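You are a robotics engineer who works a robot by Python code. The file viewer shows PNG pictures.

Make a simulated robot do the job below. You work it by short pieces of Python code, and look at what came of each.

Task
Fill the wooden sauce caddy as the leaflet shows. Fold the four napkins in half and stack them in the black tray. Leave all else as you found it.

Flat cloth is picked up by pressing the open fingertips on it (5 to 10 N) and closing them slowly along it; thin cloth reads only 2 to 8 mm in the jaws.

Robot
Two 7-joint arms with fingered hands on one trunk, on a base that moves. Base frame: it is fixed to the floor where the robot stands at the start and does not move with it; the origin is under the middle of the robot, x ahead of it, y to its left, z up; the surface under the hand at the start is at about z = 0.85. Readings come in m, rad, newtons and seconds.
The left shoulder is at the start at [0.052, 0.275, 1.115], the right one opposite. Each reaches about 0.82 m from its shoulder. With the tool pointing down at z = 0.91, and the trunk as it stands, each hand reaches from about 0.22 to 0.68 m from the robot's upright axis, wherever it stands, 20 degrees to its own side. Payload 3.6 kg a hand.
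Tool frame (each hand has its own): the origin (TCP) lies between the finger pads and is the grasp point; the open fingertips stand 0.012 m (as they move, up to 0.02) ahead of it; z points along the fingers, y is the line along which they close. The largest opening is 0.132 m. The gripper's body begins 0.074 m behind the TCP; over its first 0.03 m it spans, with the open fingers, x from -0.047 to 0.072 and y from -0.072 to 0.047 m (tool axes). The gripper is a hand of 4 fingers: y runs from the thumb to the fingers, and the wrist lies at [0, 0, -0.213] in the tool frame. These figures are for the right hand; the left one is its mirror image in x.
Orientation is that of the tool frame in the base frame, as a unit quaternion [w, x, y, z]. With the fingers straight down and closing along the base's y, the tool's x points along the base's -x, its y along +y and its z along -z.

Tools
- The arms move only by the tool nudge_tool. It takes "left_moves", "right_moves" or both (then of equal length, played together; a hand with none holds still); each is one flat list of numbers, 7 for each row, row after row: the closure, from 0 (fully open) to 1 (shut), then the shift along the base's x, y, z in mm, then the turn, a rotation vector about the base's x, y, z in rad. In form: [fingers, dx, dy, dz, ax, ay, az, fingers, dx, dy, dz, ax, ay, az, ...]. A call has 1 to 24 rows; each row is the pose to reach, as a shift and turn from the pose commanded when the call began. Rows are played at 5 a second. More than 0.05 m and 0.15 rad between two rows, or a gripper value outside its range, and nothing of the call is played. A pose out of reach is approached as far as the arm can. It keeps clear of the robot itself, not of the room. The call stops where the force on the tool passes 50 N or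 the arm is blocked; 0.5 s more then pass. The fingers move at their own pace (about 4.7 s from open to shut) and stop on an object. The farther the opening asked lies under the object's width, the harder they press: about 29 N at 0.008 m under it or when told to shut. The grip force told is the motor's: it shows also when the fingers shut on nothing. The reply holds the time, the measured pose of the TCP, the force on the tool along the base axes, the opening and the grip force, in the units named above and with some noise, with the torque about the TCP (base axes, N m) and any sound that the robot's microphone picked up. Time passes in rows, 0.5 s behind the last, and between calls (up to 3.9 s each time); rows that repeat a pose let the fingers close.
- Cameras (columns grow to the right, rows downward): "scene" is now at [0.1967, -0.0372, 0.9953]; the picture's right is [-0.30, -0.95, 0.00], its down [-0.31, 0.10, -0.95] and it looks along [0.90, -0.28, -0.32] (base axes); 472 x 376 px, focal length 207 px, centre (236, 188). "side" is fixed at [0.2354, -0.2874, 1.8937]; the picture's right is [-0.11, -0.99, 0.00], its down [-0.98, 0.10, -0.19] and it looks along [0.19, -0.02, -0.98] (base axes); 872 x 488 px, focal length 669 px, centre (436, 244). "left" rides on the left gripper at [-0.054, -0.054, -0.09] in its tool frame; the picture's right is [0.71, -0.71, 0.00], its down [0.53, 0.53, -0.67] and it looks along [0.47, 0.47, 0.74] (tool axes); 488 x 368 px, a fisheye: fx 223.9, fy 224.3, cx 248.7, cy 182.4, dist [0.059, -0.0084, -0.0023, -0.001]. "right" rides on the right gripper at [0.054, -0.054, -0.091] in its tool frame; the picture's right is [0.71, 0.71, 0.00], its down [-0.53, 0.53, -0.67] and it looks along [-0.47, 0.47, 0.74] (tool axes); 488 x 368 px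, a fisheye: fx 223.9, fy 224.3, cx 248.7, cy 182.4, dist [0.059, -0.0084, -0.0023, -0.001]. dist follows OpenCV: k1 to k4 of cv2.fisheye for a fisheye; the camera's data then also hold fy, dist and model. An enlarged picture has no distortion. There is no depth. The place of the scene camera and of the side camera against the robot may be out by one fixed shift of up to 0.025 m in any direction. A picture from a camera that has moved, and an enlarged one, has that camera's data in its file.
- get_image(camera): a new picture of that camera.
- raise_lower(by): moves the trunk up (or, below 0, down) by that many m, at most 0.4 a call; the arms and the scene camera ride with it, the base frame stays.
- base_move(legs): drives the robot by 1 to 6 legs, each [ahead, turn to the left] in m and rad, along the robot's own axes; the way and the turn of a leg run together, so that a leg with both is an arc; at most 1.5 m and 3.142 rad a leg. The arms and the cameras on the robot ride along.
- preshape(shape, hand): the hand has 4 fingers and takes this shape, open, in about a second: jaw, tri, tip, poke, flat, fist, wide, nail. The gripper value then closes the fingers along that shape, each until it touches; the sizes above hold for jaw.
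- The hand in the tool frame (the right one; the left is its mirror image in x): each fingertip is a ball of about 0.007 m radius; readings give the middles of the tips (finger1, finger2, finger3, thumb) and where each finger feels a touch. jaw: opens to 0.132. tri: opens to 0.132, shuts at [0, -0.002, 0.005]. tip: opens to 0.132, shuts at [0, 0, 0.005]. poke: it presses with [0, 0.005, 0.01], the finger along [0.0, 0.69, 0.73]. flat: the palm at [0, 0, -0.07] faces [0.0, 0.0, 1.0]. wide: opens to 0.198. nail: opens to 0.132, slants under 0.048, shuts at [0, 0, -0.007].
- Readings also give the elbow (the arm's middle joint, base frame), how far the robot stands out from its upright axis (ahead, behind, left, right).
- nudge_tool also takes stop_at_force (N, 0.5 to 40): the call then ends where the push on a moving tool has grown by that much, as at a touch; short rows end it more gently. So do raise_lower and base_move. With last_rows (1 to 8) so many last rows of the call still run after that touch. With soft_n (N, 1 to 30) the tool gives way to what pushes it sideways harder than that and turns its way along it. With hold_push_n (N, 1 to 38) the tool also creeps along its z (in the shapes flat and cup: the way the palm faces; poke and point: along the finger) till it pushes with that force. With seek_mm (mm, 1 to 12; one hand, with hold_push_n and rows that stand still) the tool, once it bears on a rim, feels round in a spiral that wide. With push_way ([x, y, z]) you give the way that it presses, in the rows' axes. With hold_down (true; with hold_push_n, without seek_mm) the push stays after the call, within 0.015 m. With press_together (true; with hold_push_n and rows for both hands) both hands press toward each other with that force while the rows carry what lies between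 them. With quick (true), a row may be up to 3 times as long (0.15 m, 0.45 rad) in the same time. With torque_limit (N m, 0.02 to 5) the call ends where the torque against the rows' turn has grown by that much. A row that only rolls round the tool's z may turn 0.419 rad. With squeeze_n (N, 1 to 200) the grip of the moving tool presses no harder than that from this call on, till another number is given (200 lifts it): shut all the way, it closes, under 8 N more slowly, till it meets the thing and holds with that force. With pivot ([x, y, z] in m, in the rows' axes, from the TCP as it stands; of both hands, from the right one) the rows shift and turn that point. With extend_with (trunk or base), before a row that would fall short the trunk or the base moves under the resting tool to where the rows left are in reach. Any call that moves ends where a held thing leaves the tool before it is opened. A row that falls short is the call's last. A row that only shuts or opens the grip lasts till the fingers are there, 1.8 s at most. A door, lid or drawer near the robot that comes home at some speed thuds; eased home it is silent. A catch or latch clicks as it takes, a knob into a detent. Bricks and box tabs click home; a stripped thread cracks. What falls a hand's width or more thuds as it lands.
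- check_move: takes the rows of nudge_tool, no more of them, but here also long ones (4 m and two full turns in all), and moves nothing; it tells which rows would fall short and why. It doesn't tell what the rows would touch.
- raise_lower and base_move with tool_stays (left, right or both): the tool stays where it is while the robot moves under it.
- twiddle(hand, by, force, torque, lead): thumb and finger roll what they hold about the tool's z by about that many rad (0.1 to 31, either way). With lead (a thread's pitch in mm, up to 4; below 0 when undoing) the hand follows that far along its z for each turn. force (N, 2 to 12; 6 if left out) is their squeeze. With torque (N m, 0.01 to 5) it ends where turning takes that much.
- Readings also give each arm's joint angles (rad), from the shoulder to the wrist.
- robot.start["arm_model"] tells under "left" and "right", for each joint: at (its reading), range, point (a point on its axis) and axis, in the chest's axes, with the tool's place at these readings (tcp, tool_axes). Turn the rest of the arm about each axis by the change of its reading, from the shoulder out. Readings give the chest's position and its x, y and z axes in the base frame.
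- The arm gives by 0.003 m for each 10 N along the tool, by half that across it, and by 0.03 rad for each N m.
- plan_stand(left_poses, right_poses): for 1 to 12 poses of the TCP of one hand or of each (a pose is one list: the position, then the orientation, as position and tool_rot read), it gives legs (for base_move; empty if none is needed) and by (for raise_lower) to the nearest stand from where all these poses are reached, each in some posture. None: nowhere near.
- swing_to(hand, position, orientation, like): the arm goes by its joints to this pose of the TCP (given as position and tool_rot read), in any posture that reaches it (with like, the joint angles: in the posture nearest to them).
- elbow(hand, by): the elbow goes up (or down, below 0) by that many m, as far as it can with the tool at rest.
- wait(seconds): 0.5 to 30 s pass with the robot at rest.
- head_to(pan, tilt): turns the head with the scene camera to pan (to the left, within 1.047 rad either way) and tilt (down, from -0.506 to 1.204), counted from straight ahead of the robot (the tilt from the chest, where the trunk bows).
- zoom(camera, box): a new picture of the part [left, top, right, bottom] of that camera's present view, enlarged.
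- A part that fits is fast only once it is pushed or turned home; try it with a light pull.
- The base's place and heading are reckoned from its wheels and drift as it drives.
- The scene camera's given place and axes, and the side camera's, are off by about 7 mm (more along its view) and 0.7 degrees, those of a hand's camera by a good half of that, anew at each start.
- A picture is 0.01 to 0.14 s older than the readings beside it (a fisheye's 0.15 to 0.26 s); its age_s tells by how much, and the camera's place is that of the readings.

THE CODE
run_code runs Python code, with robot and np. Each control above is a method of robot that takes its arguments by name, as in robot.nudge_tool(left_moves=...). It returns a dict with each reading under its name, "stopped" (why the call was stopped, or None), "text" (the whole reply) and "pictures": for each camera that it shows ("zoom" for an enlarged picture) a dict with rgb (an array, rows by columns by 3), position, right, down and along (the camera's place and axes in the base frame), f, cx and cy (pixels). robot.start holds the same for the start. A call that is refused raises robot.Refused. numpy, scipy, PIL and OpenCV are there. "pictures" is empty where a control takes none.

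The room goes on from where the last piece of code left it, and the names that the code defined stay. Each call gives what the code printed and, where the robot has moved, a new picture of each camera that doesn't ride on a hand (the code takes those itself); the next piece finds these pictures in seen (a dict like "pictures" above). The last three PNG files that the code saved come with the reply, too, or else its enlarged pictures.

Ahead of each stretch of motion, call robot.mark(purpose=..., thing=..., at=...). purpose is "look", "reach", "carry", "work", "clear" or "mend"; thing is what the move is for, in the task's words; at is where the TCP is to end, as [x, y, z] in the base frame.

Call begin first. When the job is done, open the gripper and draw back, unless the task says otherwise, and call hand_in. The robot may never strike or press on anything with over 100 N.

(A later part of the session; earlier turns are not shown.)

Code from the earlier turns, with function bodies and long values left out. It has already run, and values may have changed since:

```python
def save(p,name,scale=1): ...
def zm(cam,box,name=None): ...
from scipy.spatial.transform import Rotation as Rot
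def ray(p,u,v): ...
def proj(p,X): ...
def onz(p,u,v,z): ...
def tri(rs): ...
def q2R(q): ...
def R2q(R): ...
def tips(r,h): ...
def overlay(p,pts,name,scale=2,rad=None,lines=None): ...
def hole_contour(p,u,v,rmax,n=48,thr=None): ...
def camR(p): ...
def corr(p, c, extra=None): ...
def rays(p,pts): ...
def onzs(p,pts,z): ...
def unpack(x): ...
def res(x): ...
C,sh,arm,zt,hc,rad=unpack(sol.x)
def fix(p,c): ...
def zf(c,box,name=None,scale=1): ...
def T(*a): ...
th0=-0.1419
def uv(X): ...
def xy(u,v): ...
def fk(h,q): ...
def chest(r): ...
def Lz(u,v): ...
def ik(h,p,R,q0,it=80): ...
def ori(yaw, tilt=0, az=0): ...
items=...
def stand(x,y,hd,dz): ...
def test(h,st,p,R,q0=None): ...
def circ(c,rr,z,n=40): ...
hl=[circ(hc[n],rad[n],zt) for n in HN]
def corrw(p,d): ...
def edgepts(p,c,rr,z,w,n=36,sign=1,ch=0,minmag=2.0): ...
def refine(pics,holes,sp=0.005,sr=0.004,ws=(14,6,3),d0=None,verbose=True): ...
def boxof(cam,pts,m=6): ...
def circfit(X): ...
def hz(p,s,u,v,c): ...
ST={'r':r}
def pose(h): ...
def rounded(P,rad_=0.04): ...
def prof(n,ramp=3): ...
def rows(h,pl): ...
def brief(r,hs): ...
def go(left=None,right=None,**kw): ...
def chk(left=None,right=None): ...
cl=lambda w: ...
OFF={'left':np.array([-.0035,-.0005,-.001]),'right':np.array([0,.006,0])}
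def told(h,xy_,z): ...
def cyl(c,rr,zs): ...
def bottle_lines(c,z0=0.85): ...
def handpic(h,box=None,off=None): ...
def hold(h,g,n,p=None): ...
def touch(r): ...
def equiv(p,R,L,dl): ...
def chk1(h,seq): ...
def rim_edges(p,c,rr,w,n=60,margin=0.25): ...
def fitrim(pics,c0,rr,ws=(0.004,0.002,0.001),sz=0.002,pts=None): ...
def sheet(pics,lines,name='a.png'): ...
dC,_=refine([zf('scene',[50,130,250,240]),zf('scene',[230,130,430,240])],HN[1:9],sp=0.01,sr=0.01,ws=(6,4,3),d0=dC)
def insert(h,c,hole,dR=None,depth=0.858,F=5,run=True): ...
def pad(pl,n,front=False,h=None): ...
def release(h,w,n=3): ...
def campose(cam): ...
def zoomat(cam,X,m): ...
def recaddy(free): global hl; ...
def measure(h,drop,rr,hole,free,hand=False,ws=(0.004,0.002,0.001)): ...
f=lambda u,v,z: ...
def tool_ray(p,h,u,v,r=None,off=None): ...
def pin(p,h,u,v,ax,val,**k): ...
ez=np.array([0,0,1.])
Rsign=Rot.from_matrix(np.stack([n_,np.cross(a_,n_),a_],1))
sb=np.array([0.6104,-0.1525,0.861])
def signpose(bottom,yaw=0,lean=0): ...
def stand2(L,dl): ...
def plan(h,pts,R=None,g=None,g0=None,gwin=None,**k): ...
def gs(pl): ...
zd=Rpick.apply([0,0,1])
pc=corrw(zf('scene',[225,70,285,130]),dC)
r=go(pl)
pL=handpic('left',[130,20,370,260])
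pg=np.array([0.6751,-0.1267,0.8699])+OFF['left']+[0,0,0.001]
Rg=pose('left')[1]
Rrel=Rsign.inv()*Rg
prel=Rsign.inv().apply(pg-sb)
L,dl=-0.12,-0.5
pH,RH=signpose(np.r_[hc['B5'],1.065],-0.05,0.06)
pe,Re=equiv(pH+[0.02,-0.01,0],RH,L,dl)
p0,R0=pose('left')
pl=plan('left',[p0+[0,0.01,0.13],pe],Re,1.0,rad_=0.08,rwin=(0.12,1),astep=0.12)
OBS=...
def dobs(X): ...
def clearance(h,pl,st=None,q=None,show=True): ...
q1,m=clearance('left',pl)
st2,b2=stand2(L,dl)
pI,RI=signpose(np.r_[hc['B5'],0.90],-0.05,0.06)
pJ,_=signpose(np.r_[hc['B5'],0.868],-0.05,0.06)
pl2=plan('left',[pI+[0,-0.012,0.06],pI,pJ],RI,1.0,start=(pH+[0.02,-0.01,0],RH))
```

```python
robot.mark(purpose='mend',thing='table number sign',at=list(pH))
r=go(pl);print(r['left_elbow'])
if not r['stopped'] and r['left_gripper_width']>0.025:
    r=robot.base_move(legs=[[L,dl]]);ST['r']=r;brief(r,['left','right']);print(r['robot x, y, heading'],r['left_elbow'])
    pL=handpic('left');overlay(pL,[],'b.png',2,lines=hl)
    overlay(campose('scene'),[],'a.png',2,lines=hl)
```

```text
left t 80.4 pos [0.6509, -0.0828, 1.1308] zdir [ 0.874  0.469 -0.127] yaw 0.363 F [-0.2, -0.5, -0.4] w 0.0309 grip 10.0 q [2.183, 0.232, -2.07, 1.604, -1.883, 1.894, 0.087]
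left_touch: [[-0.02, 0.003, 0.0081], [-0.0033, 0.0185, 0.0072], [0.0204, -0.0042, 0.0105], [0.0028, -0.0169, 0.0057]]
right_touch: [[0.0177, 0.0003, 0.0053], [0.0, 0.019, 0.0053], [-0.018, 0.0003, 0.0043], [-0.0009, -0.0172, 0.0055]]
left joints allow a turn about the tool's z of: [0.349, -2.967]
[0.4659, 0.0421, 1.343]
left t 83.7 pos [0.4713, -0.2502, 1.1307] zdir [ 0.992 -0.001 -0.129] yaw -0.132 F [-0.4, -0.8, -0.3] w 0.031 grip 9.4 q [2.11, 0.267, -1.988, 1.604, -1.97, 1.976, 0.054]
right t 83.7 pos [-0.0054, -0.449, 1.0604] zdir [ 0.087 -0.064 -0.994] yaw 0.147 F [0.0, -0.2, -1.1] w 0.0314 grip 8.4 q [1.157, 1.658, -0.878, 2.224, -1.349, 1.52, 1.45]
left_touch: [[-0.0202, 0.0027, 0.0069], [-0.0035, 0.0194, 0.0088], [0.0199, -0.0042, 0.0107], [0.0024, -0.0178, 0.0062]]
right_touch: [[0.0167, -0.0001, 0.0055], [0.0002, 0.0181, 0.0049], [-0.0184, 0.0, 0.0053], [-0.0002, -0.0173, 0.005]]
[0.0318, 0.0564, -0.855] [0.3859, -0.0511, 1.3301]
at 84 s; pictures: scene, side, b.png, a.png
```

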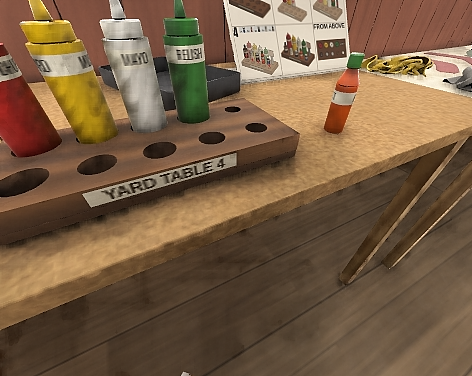

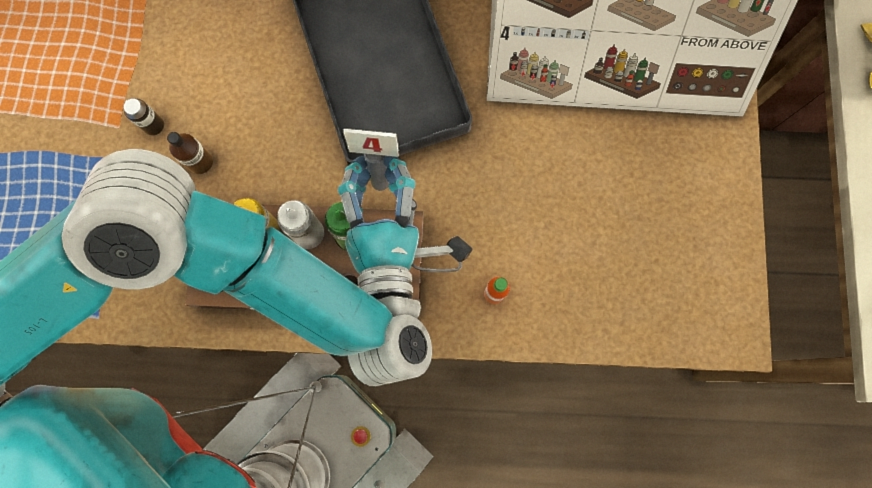

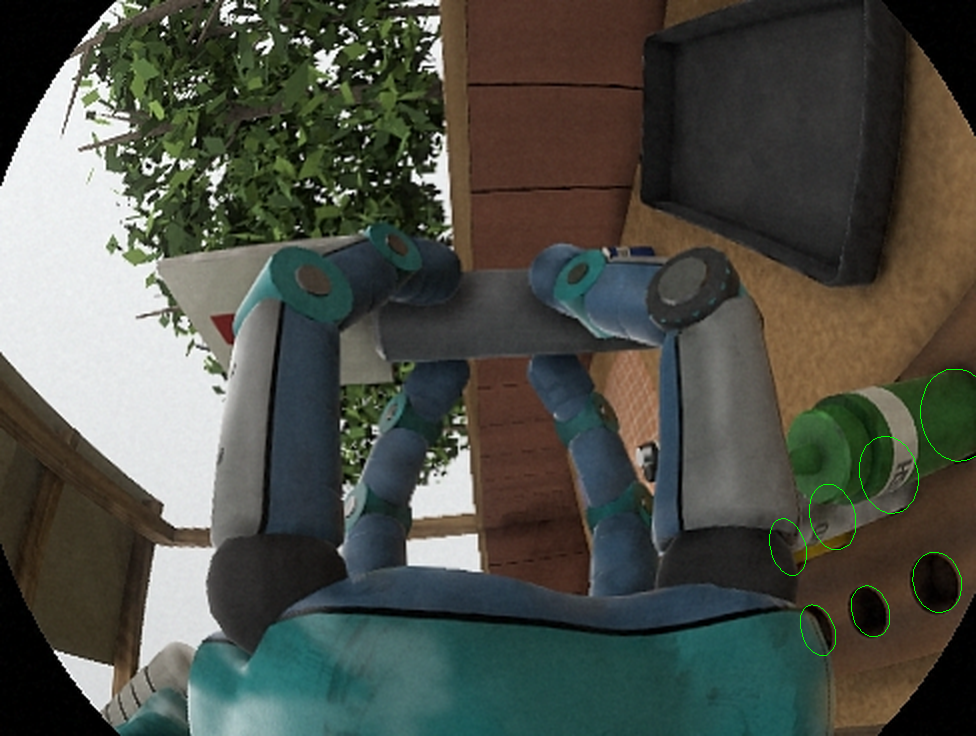

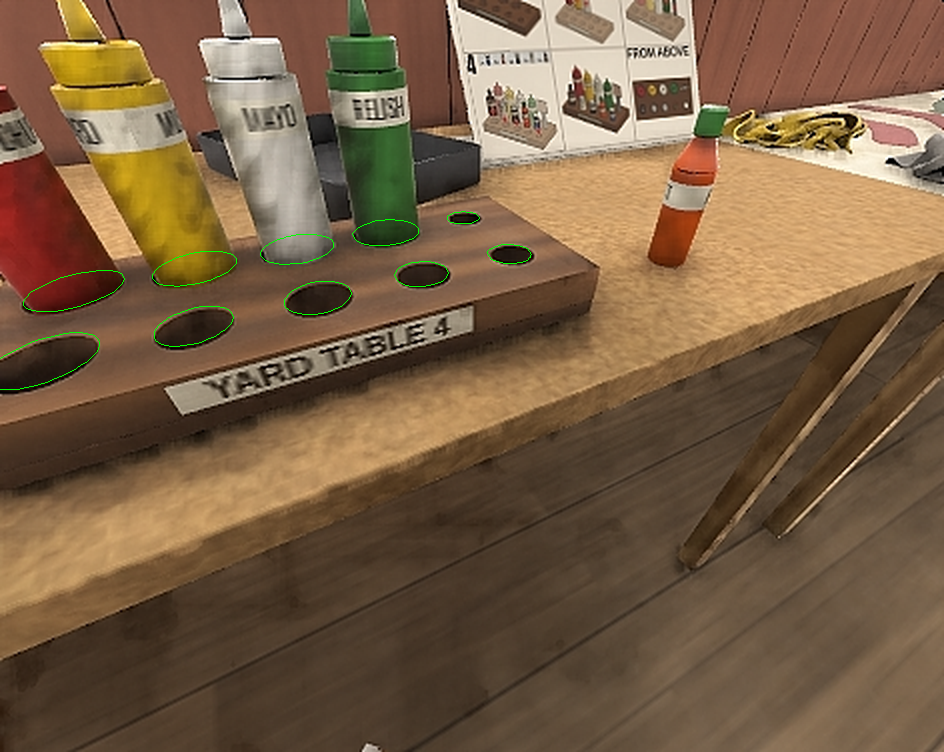

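```python
dC,_=refine([zf('scene',[60,90,280,190])],['F2','F3','F4','F5','B5'],sp=0.01,sr=0.003,ws=(6,4,3),d0=dC)
OFF['left']=np.array([-.002,.001,0])
pI,RI=signpose(np.r_[hc['B5'],0.901],-0.04,0.06); pI=pI-OFF['left']
pl=plan('left',[pI+[0.002,-0.012,0.09],pI],RI,1.0,step=0.034)
q,m=clearance('left',pl,show=False);print(m)
if chk(pl):
    robot.mark(purpose='mend',thing='table number sign',at=list(pI))
    r=go(pl);print(r['left_elbow'])
    drop=-(pose('left')[1]*Rrel.inv()).apply(prel)
    c=measure('left',drop,0.011,'B5',None,ws=(0.006,0.003,0.001))
    pL=handpic('left',[280,60,480,260]);overlay(pL,[],'b.png',2,lines=hl+[circ(c,.011,c[2])])
```

```text
fit [-3.189   1.2114  0.2567] [-0.0005  0.0009 -0.0021] n 180 med 0.056083625312656
[0.0397 0.0151 0.0194 0.114 ]
left hand would fall short: row 5, 6, 7, 8 (row 5: the arm would meet the robot's body; short by 0.009 m and 0.0 rad; the last pose is in reach with the trunk moved by 0.05 m; with extend_with the robot looks for a place from which the rows are in reach)
at 84 s; pictures: scene, side, 239_zoom.png
```

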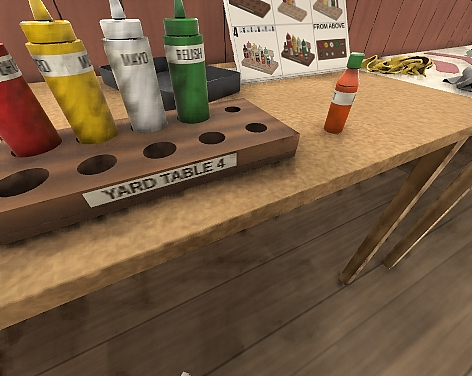

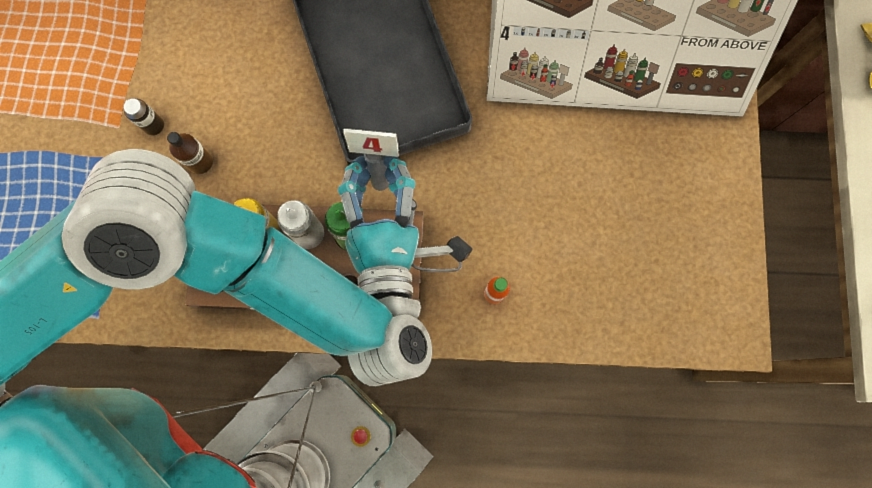

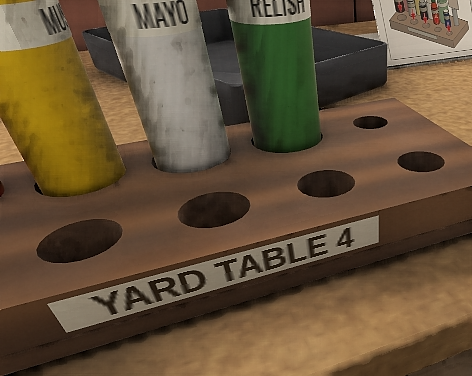

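```python
for yaw,lean,L_,dl_ in [(-0.1,0.06,0,0),(-0.15,0.06,0,0),(-0.2,0.06,0,0),(-0.1,0.1,0,0),(-0.03,0.06,0,-0.08),(-0.03,0.06,0,-0.14),(0,0.06,0,-0.2)]:
    seq=[]
    for zb,du in((0.98,0),(0.90,0),(0.868,0),(0.868,-0.04)):
        p,R=signpose(np.r_[hc['B5']+xy(du,-0.003),zb],yaw,lean); seq.append(equiv(p-OFF['left'],R,L_,dl_))
    print(yaw,lean,dl_,chk1('left',seq))
```

```text
-0.1 0.06 0 left hand would fall short: row 4 (row 4: the arm would meet the robot's body; short by 0.03 m and 0.0 rad; the last pose is in reach with the trunk m
-0.15 0.06 0 left hand would fall short: row 4 (row 4: the arm would meet the robot's body; short by 0.029 m and 0.0 rad; the last pose is in reach with the trunk 
-0.2 0.06 0 left hand would fall short: row 4 (row 4: the arm would meet the robot's body; short by 0.02 m and 0.0 rad; another posture of the arm reaches the las
-0.1 0.1 0 left hand would fall short: row 4 (row 4: the arm would meet the robot's body; short by 0.018 m and 0.0 rad; the last pose is in reach with the trunk 
-0.03 0.06 -0.08 left hand would fall short: row 4 (row 4: the arm would meet the robot's body; short by 0.027 m and 0.0 rad; the last pose is in reach with the trunk 
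-0.03 0.06 -0.14 left hand would fall short: row 4 (row 4: the arm would meet the robot's body; short by 0.013 m and 0.0 rad; the last pose is in reach with the trunk 
0 0.06 -0.2 every row is in reach
at 84 s; pictures: scene, side
```

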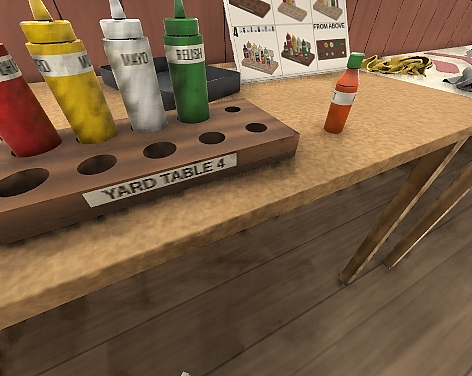

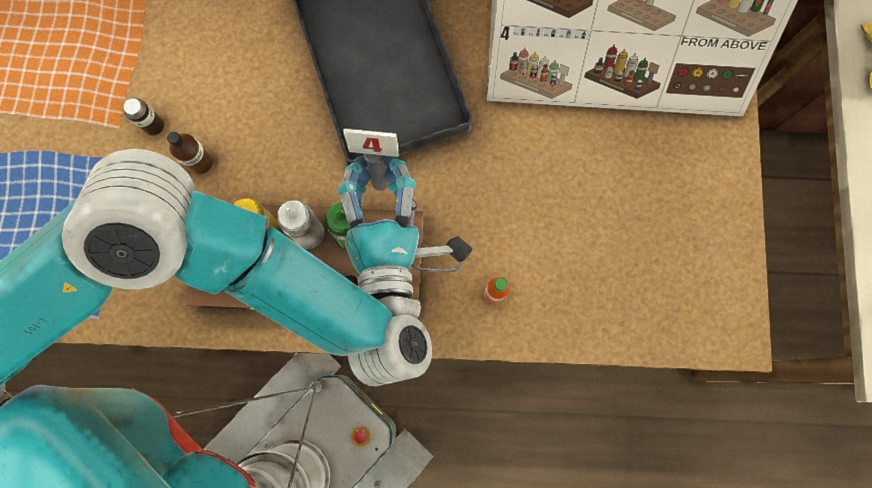

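```python
robot.mark(purpose='mend',thing='table number sign',at=list(pI))
r=robot.base_move(legs=[[0,-0.21]],tool_stays='left');ST['r']=r;brief(r,['left']);print(r['robot x, y, heading'],r['left_elbow'])
dC,_=refine([zf('scene',[10,100,240,230])],['F3','F4','F5','B5'],sp=0.01,sr=0.003,ws=(8,4,3),d0=dC)
pI,RI=signpose(np.r_[hc['B5'],0.901],0.0,0.06); pI=pI-OFF['left']
pl=plan('left',[pI+[0.002,-0.012,0.09],pI],RI,1.0,step=0.034)
q,m=clearance('left',pl,show=False);print(m)
if chk(pl) and m.min()>0.008:
    r=go(pl);print(r['left_elbow'])
    drop=-(pose('left')[1]*Rrel.inv()).apply(prel)
    c=measure('left',drop,0.011,'B5',None,ws=(0.006,0.003,0.001))
    pL=handpic('left',[280,60,480,260]);overlay(pL,[],'b.png',2,lines=hl+[circ(c,.011,c[2])])
```

```text
left t 86.7 pos [0.4718, -0.2515, 1.1308] zdir [ 0.992 -0.003 -0.127] yaw -0.133 F [-0.3, -0.6, -0.1] w 0.031 grip 10.1 q [2.149, 0.433, -2.091, 1.817, -1.81, 2.023, 0.239]
left_touch: [[-0.0198, 0.0033, 0.0087], [-0.0032, 0.0183, 0.0074], [0.0199, -0.0039, 0.0117], [0.0017, -0.0176, 0.0067]]
right_touch: [[0.0164, -0.0005, 0.0042], [0.0002, 0.0192, 0.0054], [-0.017, 0.0, 0.0056], [0.0004, -0.0169, 0.0051]]
[0.0425, 0.0679, -1.063] [0.4058, -0.092, 1.3539]
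fit [-3.0116  2.2662  0.1107] [-0.0002  0.0002 -0.0021] n 144 med 0.0382391862243656
[0.0416 0.0151 0.0152 0.1101]
every row is in reach
left t 88.9 pos [0.4376, -0.2547, 0.9672] zdir [ 0.991  0.039 -0.129] yaw -0.092 F [-0.5, -0.8, -0.1] w 0.0314 grip 9.5 q [1.869, 0.072, -2.26, 1.525, -1.726, 1.925, 0.469]
left_touch: [[-0.0207, 0.0029, 0.0079], [-0.0031, 0.0191, 0.0065], [0.0204, -0.0032, 0.0112], [0.0034, -0.0179, 0.0073]]
right_touch: [[0.0175, 0.0007, 0.0053], [0.0004, 0.019, 0.005], [-0.0184, -0.0001, 0.0048], [-0.001, -0.017, 0.0051]]
left joints allow a turn about the tool's z of: [0.524, -2.443]
[0.3489, -0.148, 1.232]
rim [ 0.4413 -0.2551  0.8997] n [25, 24] med mm 0.13
guess [ 0.441  -0.2532  0.9009] to hole [0.0003 0.0017]
at 89 s; pictures: scene, side, a.png, b.png
```

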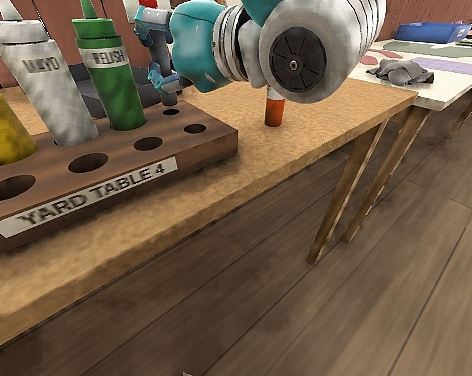

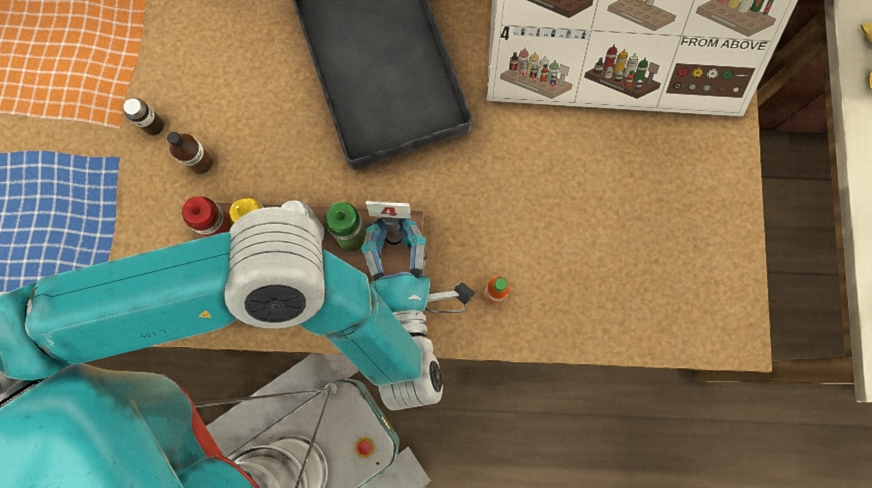

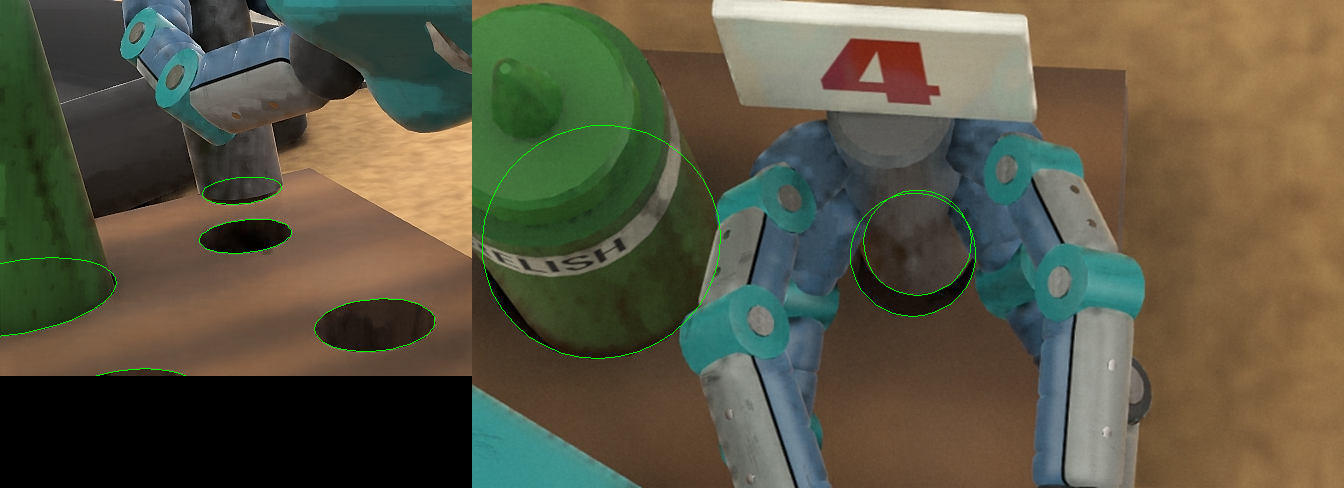

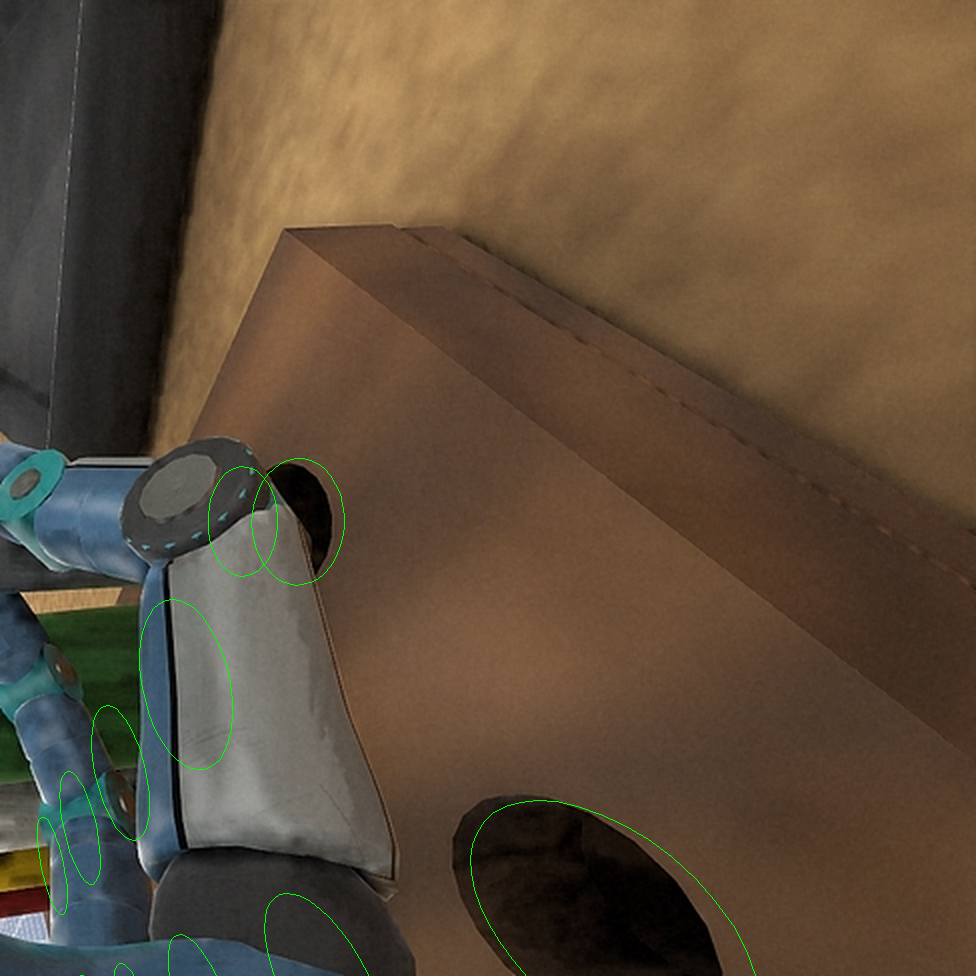

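```python
p0,R0=pose('left'); d=np.r_[hc['B5']+xy(-0.0006,0)-c[:2],0]
pl=plan('left',[p0+d+[0,0,0.895-c[2]],p0+d+[0,0,0.8655-c[2]]],R0,1.0,step=0.007,rad_=0.004,ramp=1)
if chk(pl):
    robot.mark(purpose='mend',thing='table number sign',at=list(pl[-1][1]))
    r=go(pl,stop_at_force=3); zb=c[2]+r['left_position'][2]-p0[2]; print('bottom',zb)
    if zb<0.872:
        p1,R1=pose('left'); bk=-R1.apply([0,0,1]); bk[2]=0
        pl=hold('left',cl(0.045),3)+plan('left',[p1+bk*0.036],R1,cl(0.045),step=0.012,ramp=1); print(gs(pl))
        if chk(pl):
            robot.mark(purpose='clear',thing='table number sign',at=list(pl[-1][1]))
            r=go(pl)
    zf('side',[330,170,470,290],'a.png');save(zoomat('scene',np.r_[hc['B5'],0.93],0.09),'b.png',2)
```

```text
every row is in reach
left t 90.8 pos [0.4375, -0.253, 0.9334] zdir [ 0.991  0.037 -0.128] yaw -0.093 F [-0.3, -0.3, -0.5] w 0.0314 grip 10.3 q [1.789, 0.024, -2.293, 1.452, -1.749, 1.909, 0.485]
left_touch: [[-0.0204, 0.0028, 0.0081], [-0.0035, 0.0194, 0.0067], [0.0207, -0.0041, 0.0106], [0.0022, -0.018, 0.0066]]
right_touch: [[0.0173, -0.0003, 0.0055], [0.0, 0.019, 0.005], [-0.0174, 0.0001, 0.0052], [-0.0009, -0.0172, 0.0046]]
left joints allow a turn about the tool's z of: [0.175, -2.443]
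bottom 0.8659010328084166
[0.66, 0.66, 0.66, 0.66, 0.66, 0.66, 0.66]
left hand would fall short: row 7 (row 7: the arm would meet the robot's body; short by 0.007 m and 0.0 rad; the last pose is in reach with the trunk moved by -0.2 m; with extend_with the robot looks for a place from which the rows are in reach)
at 91 s; pictures: scene, side, a.png, b.png
```

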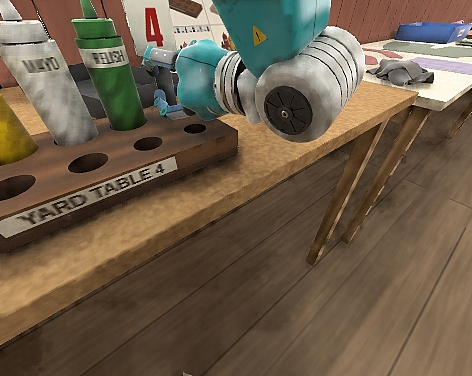

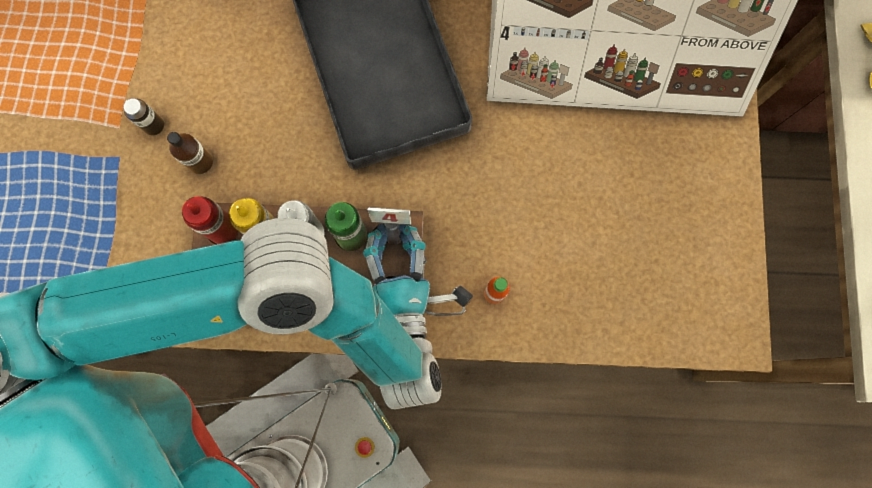

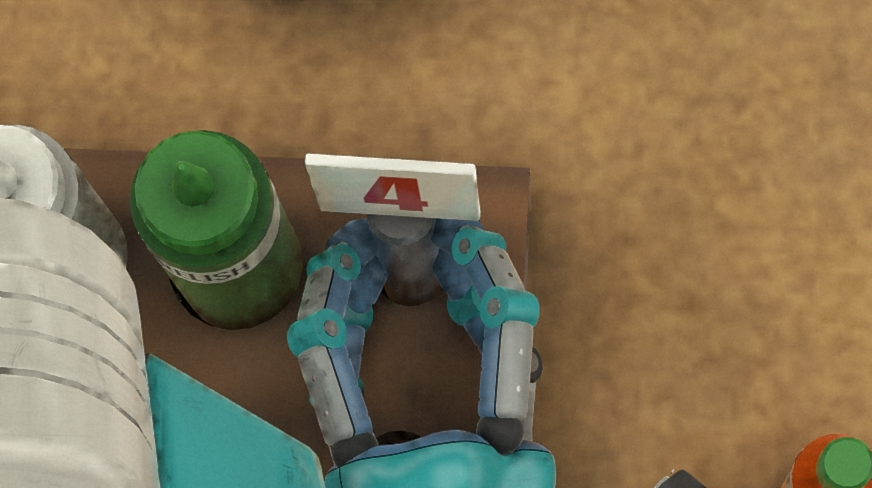

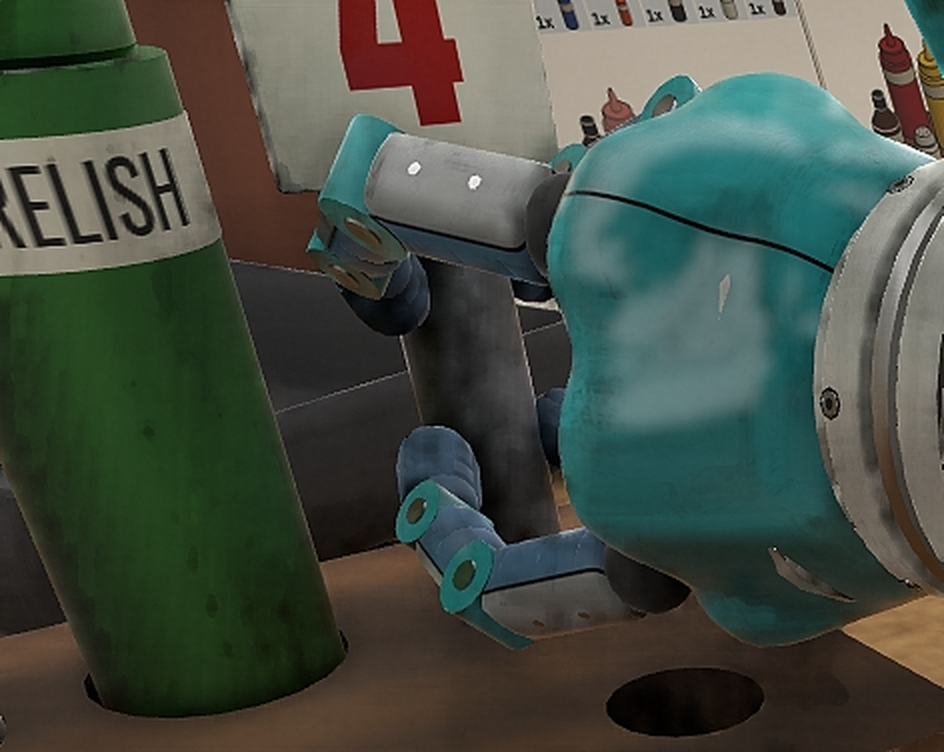

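```python
OBS+=[(hc['B5']+xy(0,dv),0.003,1.018) for dv in(-.028,-.014,0,.014,.028)]
p1,R1=pose('left'); bk=-R1.apply([0,0,1]); bk[2]=0
azb=-0.30; OFF['left']=np.array([-.004,.002,-.001])
for t in (0.15,0.2,0.25,0.3):
    RB=ori(azb-np.pi/4,t,azb); tg=told('left',items['blue'],0.909); zd=RB.apply([0,0,1])
    print(t,chk1('left',[(p1+[0,0,.16],R1),(tg-zd*0.06+[0,0,0.02],RB),(tg+[-0.005,0,0.04],RB),(tg,RB)]))
Rup=Rot.from_rotvec(np.cross(ez,-bk)*0.35)*R1
pl=hold('left',cl(0.045),3)+plan('left',[p1+bk*0.028,p1+bk*0.036+[0,-0.004,0.05],p1+bk*0.034+[0,-0.004,0.17]],Rup,cl(0.045),step=0.03,rad_=[0.008,0.02],rwin=(0.13,1),n=11)
print(gs(pl)); chk(pl); q,m=clearance('left',pl)
```

```text
0.15 every row is in reach
0.2 every row is in reach
0.25 every row is in reach
0.3 every row is in reach
[0.66, 0.66, 0.66, 0.66, 0.66, 0.66, 0.66, 0.66, 0.66, 0.66, 0.66, 0.66, 0.66, 0.66]
every row is in reach
[ 0.438 -0.253  0.933] [ 0.029 -0.011  0.016  0.108] 0.0001 [ 1.78  0.02 -2.3   1.44 -1.75  1.91  0.48] [ 0.34 -0.15  1.2 ]
[ 0.438 -0.253  0.933] [ 0.029 -0.011  0.016  0.108] 0.0001 [ 1.78  0.02 -2.3   1.44 -1.75  1.91  0.48] [ 0.34 -0.15  1.2 ]
[ 0.438 -0.253  0.933] [ 0.029 -0.011  0.016  0.108] 0.0001 [ 1.78  0.02 -2.3   1.44 -1.75  1.91  0.48] [ 0.34 -0.15  1.2 ]
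[ 0.431 -0.253  0.933] [ 0.036 -0.011  0.016  0.112] 0.0001 [ 1.78  0.01 -2.29  1.44 -1.74  1.92  0.48] [ 0.34 -0.15  1.2 ]
[ 0.418 -0.254  0.933] [0.049 0.001 0.02  0.12 ] 0.0 [ 1.78 -0.02 -2.27  1.42 -1.73  1.94  0.48] [ 0.33 -0.15  1.2 ]
[ 0.407 -0.255  0.948] [0.059 0.01  0.023 0.129] 0.0 [ 1.83 -0.   -2.23  1.45 -1.7   1.94  0.48] [ 0.33 -0.15  1.21]
[ 0.404 -0.257  0.971] [0.061 0.012 0.027 0.134] 0.0 [ 1.89  0.05 -2.18  1.52 -1.68  1.93  0.46] [ 0.34 -0.15  1.24]
[ 0.402 -0.258  0.994] [0.062 0.013 0.042 0.143] 0.0 [ 1.95  0.11 -2.13  1.57 -1.66  1.92  0.44] [ 0.35 -0.14  1.26]
[ 0.402 -0.258  1.017] [0.063 0.015 0.064 0.156] 0.0 [ 2.    0.17 -2.08  1.62 -1.64  1.91  0.41] [ 0.36 -0.14  1.29]
[ 0.403 -0.258  1.04 ] [0.07  0.022 0.088 0.173] 0.0 [ 2.05  0.23 -2.04  1.67 -1.62  1.9   0.38] [ 0.36 -0.13  1.31]
[ 0.403 -0.258  1.064] [0.082 0.032 0.113 0.193] 0.0 [ 2.1   0.29 -2.    1.7  -1.59  1.89  0.34] [ 0.37 -0.12  1.33]
[ 0.403 -0.258  1.083] [0.095 0.048 0.136 0.212] 0.0 [ 2.13  0.34 -1.97  1.71 -1.57  1.88  0.3 ] [ 0.38 -0.11  1.34]
[ 0.404 -0.258  1.097] [0.105 0.059 0.151 0.222] 0.0 [ 2.16  0.38 -1.95  1.72 -1.56  1.88  0.27] [ 0.39 -0.1   1.35]
[ 0.404 -0.258  1.103] [0.11  0.065 0.158 0.226] 0.0001 [ 2.17  0.39 -1.94  1.72 -1.55  1.88  0.25] [ 0.39 -0.1   1.36]
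at 91 s; pictures: scene, side
```

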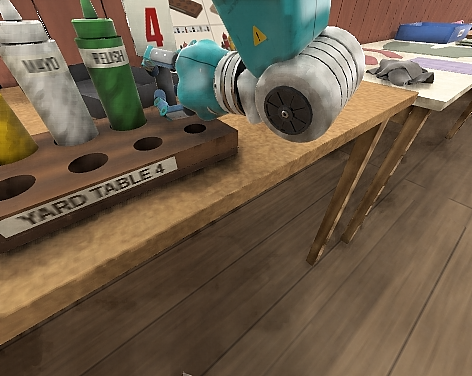

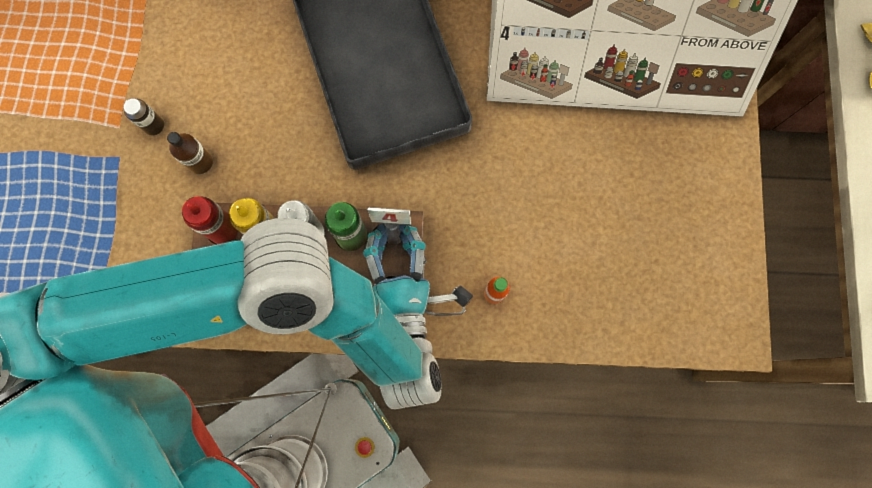

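```python
robot.mark(purpose='clear',thing='table number sign',at=list(pl[-1][1]))
r=go(pl)
save(zoomat('scene',np.r_[hc['B5'],0.93],0.10),'b.png',2)
RB=ori(azb-np.pi/4,0.2,azb); zd=RB.apply([0,0,1]); tb=told('left',items['blue'],0.909)
p0,R0=pose('left')
pl=plan('left',[p0+[0.10,0.035,0.005],tb-zd*0.13+[-0.03,0,0.03],tb-zd*0.045],RB,cl(0.056),rad_=[0.06,0.07],step=0.04,rwin=(0,0.7))
print(gs(pl)); chk(pl); q,m=clearance('left',pl,show=False);print(m)
```

```text
left t 94.9 pos [0.4036, -0.258, 1.1033] zdir [ 0.887  0.026 -0.461] yaw -0.408 F [-0.3, -0.5, 0.0] w 0.0445 grip 0.1 q [2.264, 0.358, -2.039, 1.733, -1.47, 1.766, 0.246]
right_touch: [[0.0176, -0.0005, 0.0054], [-0.0005, 0.0197, 0.0052], [-0.0186, 0.0003, 0.0053], [0.0003, -0.0171, 0.006]]
left joints allow a turn about the tool's z of: [3.142, -2.793]
[0.58, 0.58, 0.58, 0.58, 0.58, 0.58, 0.58, 0.58, 0.58, 0.58, 0.58, 0.58, 0.58, 0.58, 0.58, 0.58, 0.58, 0.58]
every row is in reach
[0.0787 0.0525 0.1265 0.1748]
at 95 s; pictures: scene, side, b.png
```

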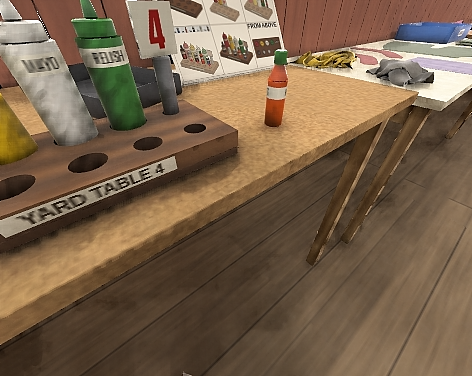

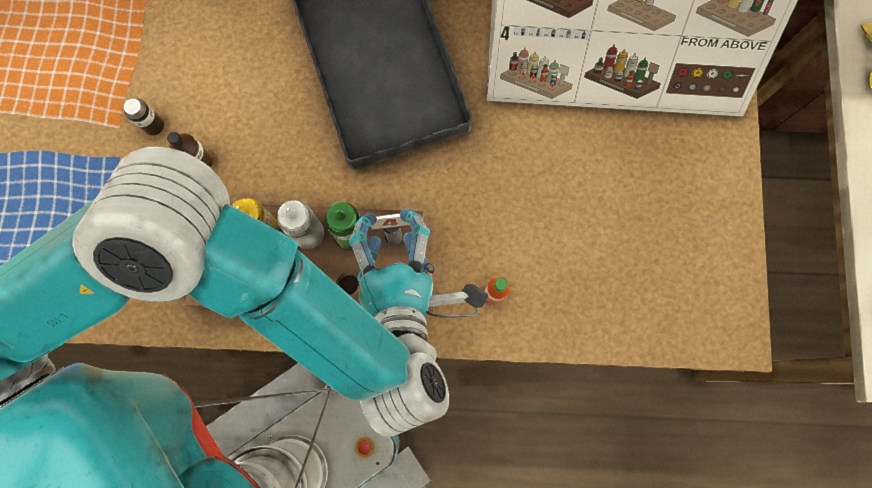

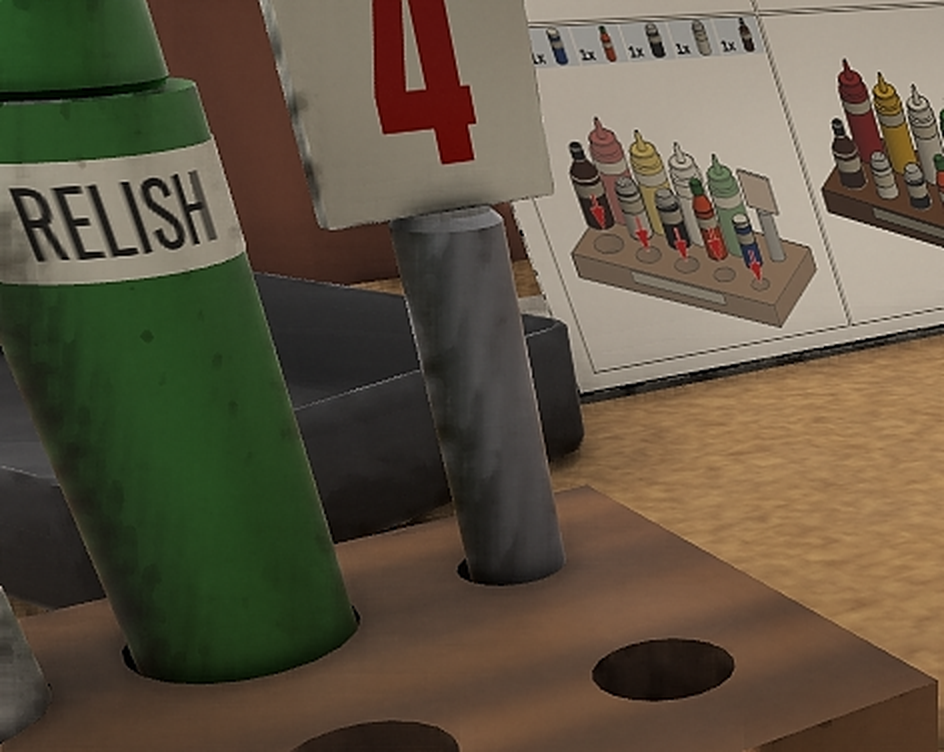

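```python
robot.mark(purpose='reach',thing='toothpick (blue) pot',at=list(tb))
r=go(pl)
pL=handpic('left',[160,60,340,240]);overlay(pL,[],'b.png',1.5,lines=cyl(items['blue'],.013,[.85,.923]))
zf('side',[175,170,455,327],'a.png')
```

```text
left t 99.0 pos [0.8945, -0.0287, 0.9541] zdir [ 0.191 -0.057 -0.98 ] yaw -1.076 F [-0.5, 0.1, 0.1] w 0.0555 grip 0.0 q [1.484, 1.346, -2.049, 0.778, -0.955, 1.066, -2.005]
right_touch: [[0.018, 0.0004, 0.0058], [-0.0006, 0.019, 0.0052], [-0.0182, -0.0001, 0.0054], [0.0, -0.0174, 0.0053]]
left joints allow a turn about the tool's z of: [1.047, -5.061]
at 99 s; pictures: scene, side, b.png, a.png
```

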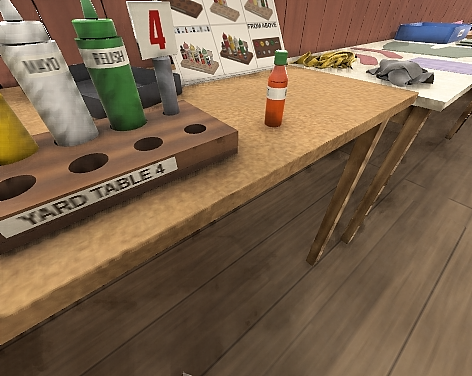

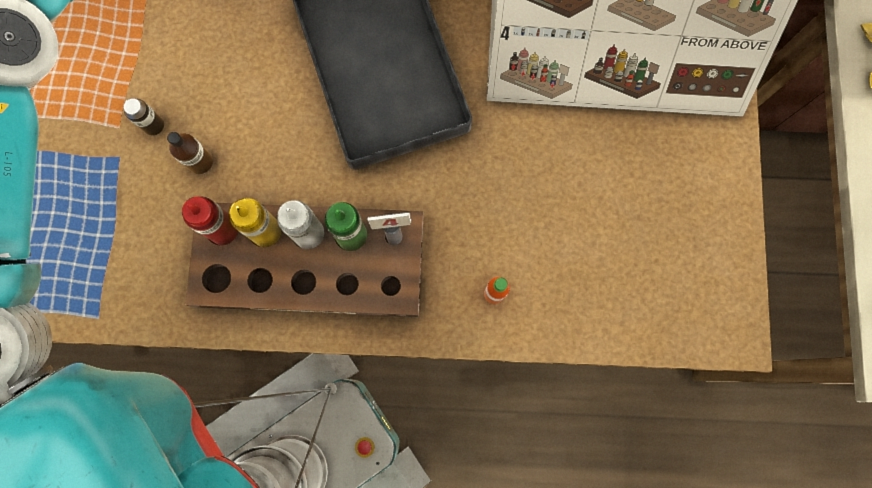

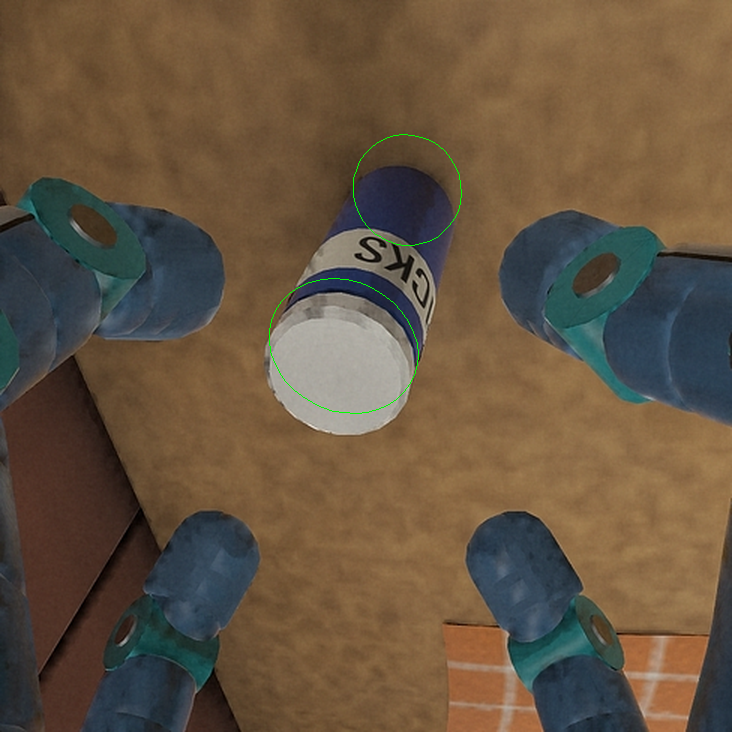

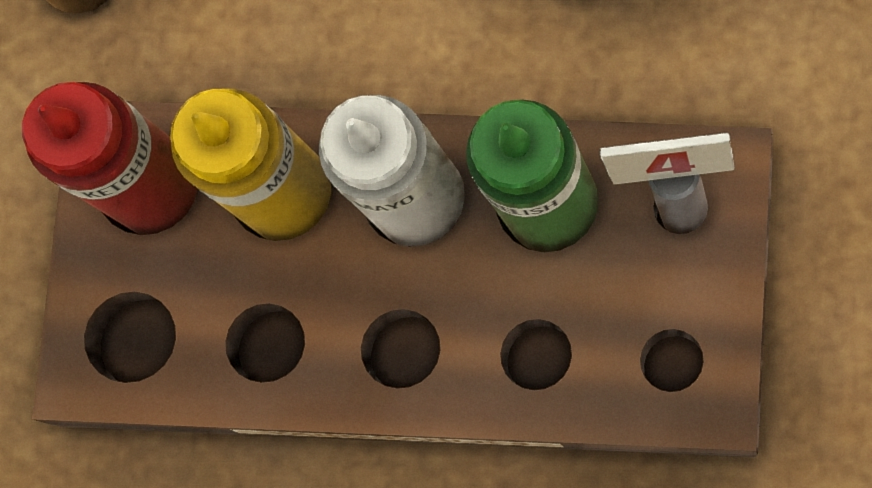

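```python
cB=onz(pL,336/1.5,376/1.5,.9235)[:2]; print(cB, circfit(onzs(pL,np.array([(357,184),(375,170),(400,166),(428,175),(448,195),(455,215)])/1.5,.8505)))
gL=told('left',cB,0.9105)
pl=plan('left',[gL+[-0.003,0,0.025],gL],RB,cl(0.048),n=4,ramp=1,rad_=0.01)+[(1.0,gL,RB)]*4
if chk(pl):
    robot.mark(purpose='reach',thing='toothpick (blue) pot',at=list(gL))
    r=go(pl,squeeze_n=7)
    if 0.02<r['left_gripper_width']<0.032 and not r['stopped']:
        OFF['left']=np.array([-.002,.001,0]); RB2=Rot.from_rotvec([0,0,th0-azb])*RB
        tl=told('left',hc['F5'],0.959); pL0,_=pose('left')
        pl=plan('left',[pL0+[-0.015,0,0.10],[0.52,-0.27,1.12],np.r_[xy(0.385,-0.20),1.11],np.r_[xy(0.388,-0.19),1.0],tl],RB2,1.0,rad_=[0.05,0.08,0.05,0.02],step=0.044,rwin=(0.15,0.8))
        print(len(pl),gs(pl)); chk(pl); q,m=clearance('left',pl,show=False);print(m)
        print('pot',min(dobs(p-[0,0,0.06])-0.014 for _,p,_ in pl))
```

```text
[ 0.9016 -0.0246] (array([ 0.9026, -0.0222]), np.float64(0.013811227363017594))
every row is in reach
left t 102.5 pos [0.9062, -0.0266, 0.911] zdir [ 0.189 -0.056 -0.98 ] yaw -1.074 F [-0.2, -0.1, 0.1] w 0.0242 grip 6.7 q [1.328, 1.244, -1.988, 0.6, -0.876, 1.044, -2.101]
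left_touch: [[-0.0118, -0.0006, 0.0037], [-0.0003, 0.0164, 0.0045], [0.0147, -0.0002, 0.0053], [0.0, -0.0123, 0.0051]]
right_touch: [[0.018, 0.0005, 0.0044], [-0.0005, 0.0195, 0.0047], [-0.0181, -0.0003, 0.0051], [-0.0003, -0.017, 0.005]]
left joints allow a turn about the tool's z of: [0.873, -5.236]
22 [1.0, 1.0, 1.0, 1.0, 1.0, 1.0, 1.0, 1.0, 1.0, 1.0, 1.0, 1.0, 1.0, 1.0, 1.0, 1.0, 1.0, 1.0, 1.0, 1.0, 1.0, 1.0]
every row is in reach
[0.0377 0.0203 0.0793 0.1306]
pot 0.025638882484210798
at 102 s; pictures: scene, side
```

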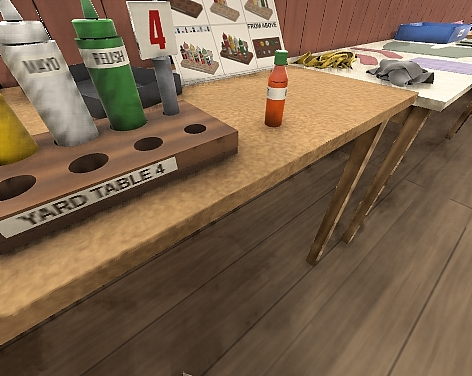

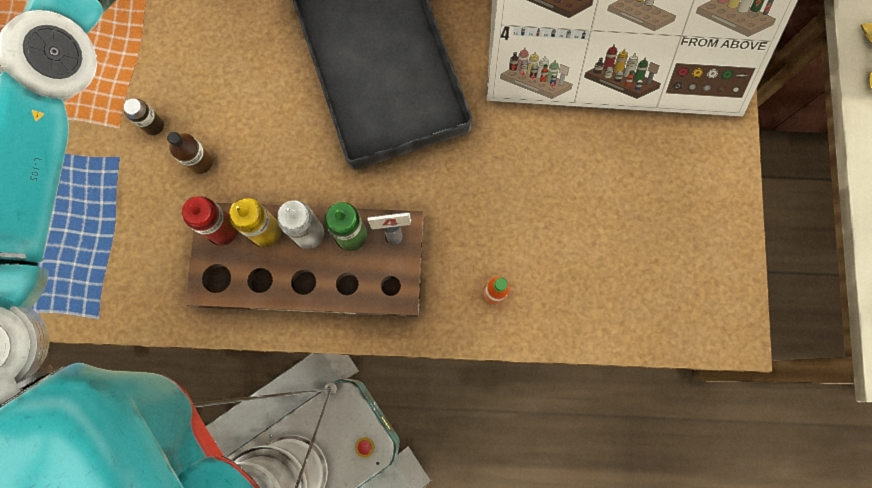

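```python
robot.mark(purpose='carry',thing='toothpick (blue) pot',at=list(tl))
r=go(pl)
c=measure('left',0.060,0.013,'F5',None,hand=['F4','F3'],ws=(0.005,0.002,0.001))
```

```text
left t 107.4 pos [0.3696, -0.2431, 0.9585] zdir [ 0.191 -0.027 -0.981] yaw -0.922 F [-0.5, 0.1, 0.2] w 0.024 grip 6.7 q [2.054, 0.663, -2.053, 1.887, -1.325, 1.007, -0.023]
left_touch: [[-0.0127, 0.0001, 0.0037], [0.0007, 0.0167, 0.0041], [0.0142, 0.0003, 0.0048], [0.0003, -0.0123, 0.0044]]
right_touch: [[0.0183, -0.0001, 0.0057], [-0.0007, 0.0186, 0.0049], [-0.0173, -0.0001, 0.0033], [-0.0001, -0.0169, 0.0052]]
left joints allow a turn about the tool's z of: [2.967, -3.491]
fit [ 1.2493 -3.5304  1.0778] [-0.     -0.     -0.0005] n 47 med 0.16457185208818698
rim [ 0.3714 -0.245   0.8977] n [24, 19, 22] med mm 0.16
guess [ 0.3676 -0.2421  0.8985] to hole [-0.0037  0.0021]
at 107 s; pictures: scene, side, a.png
```

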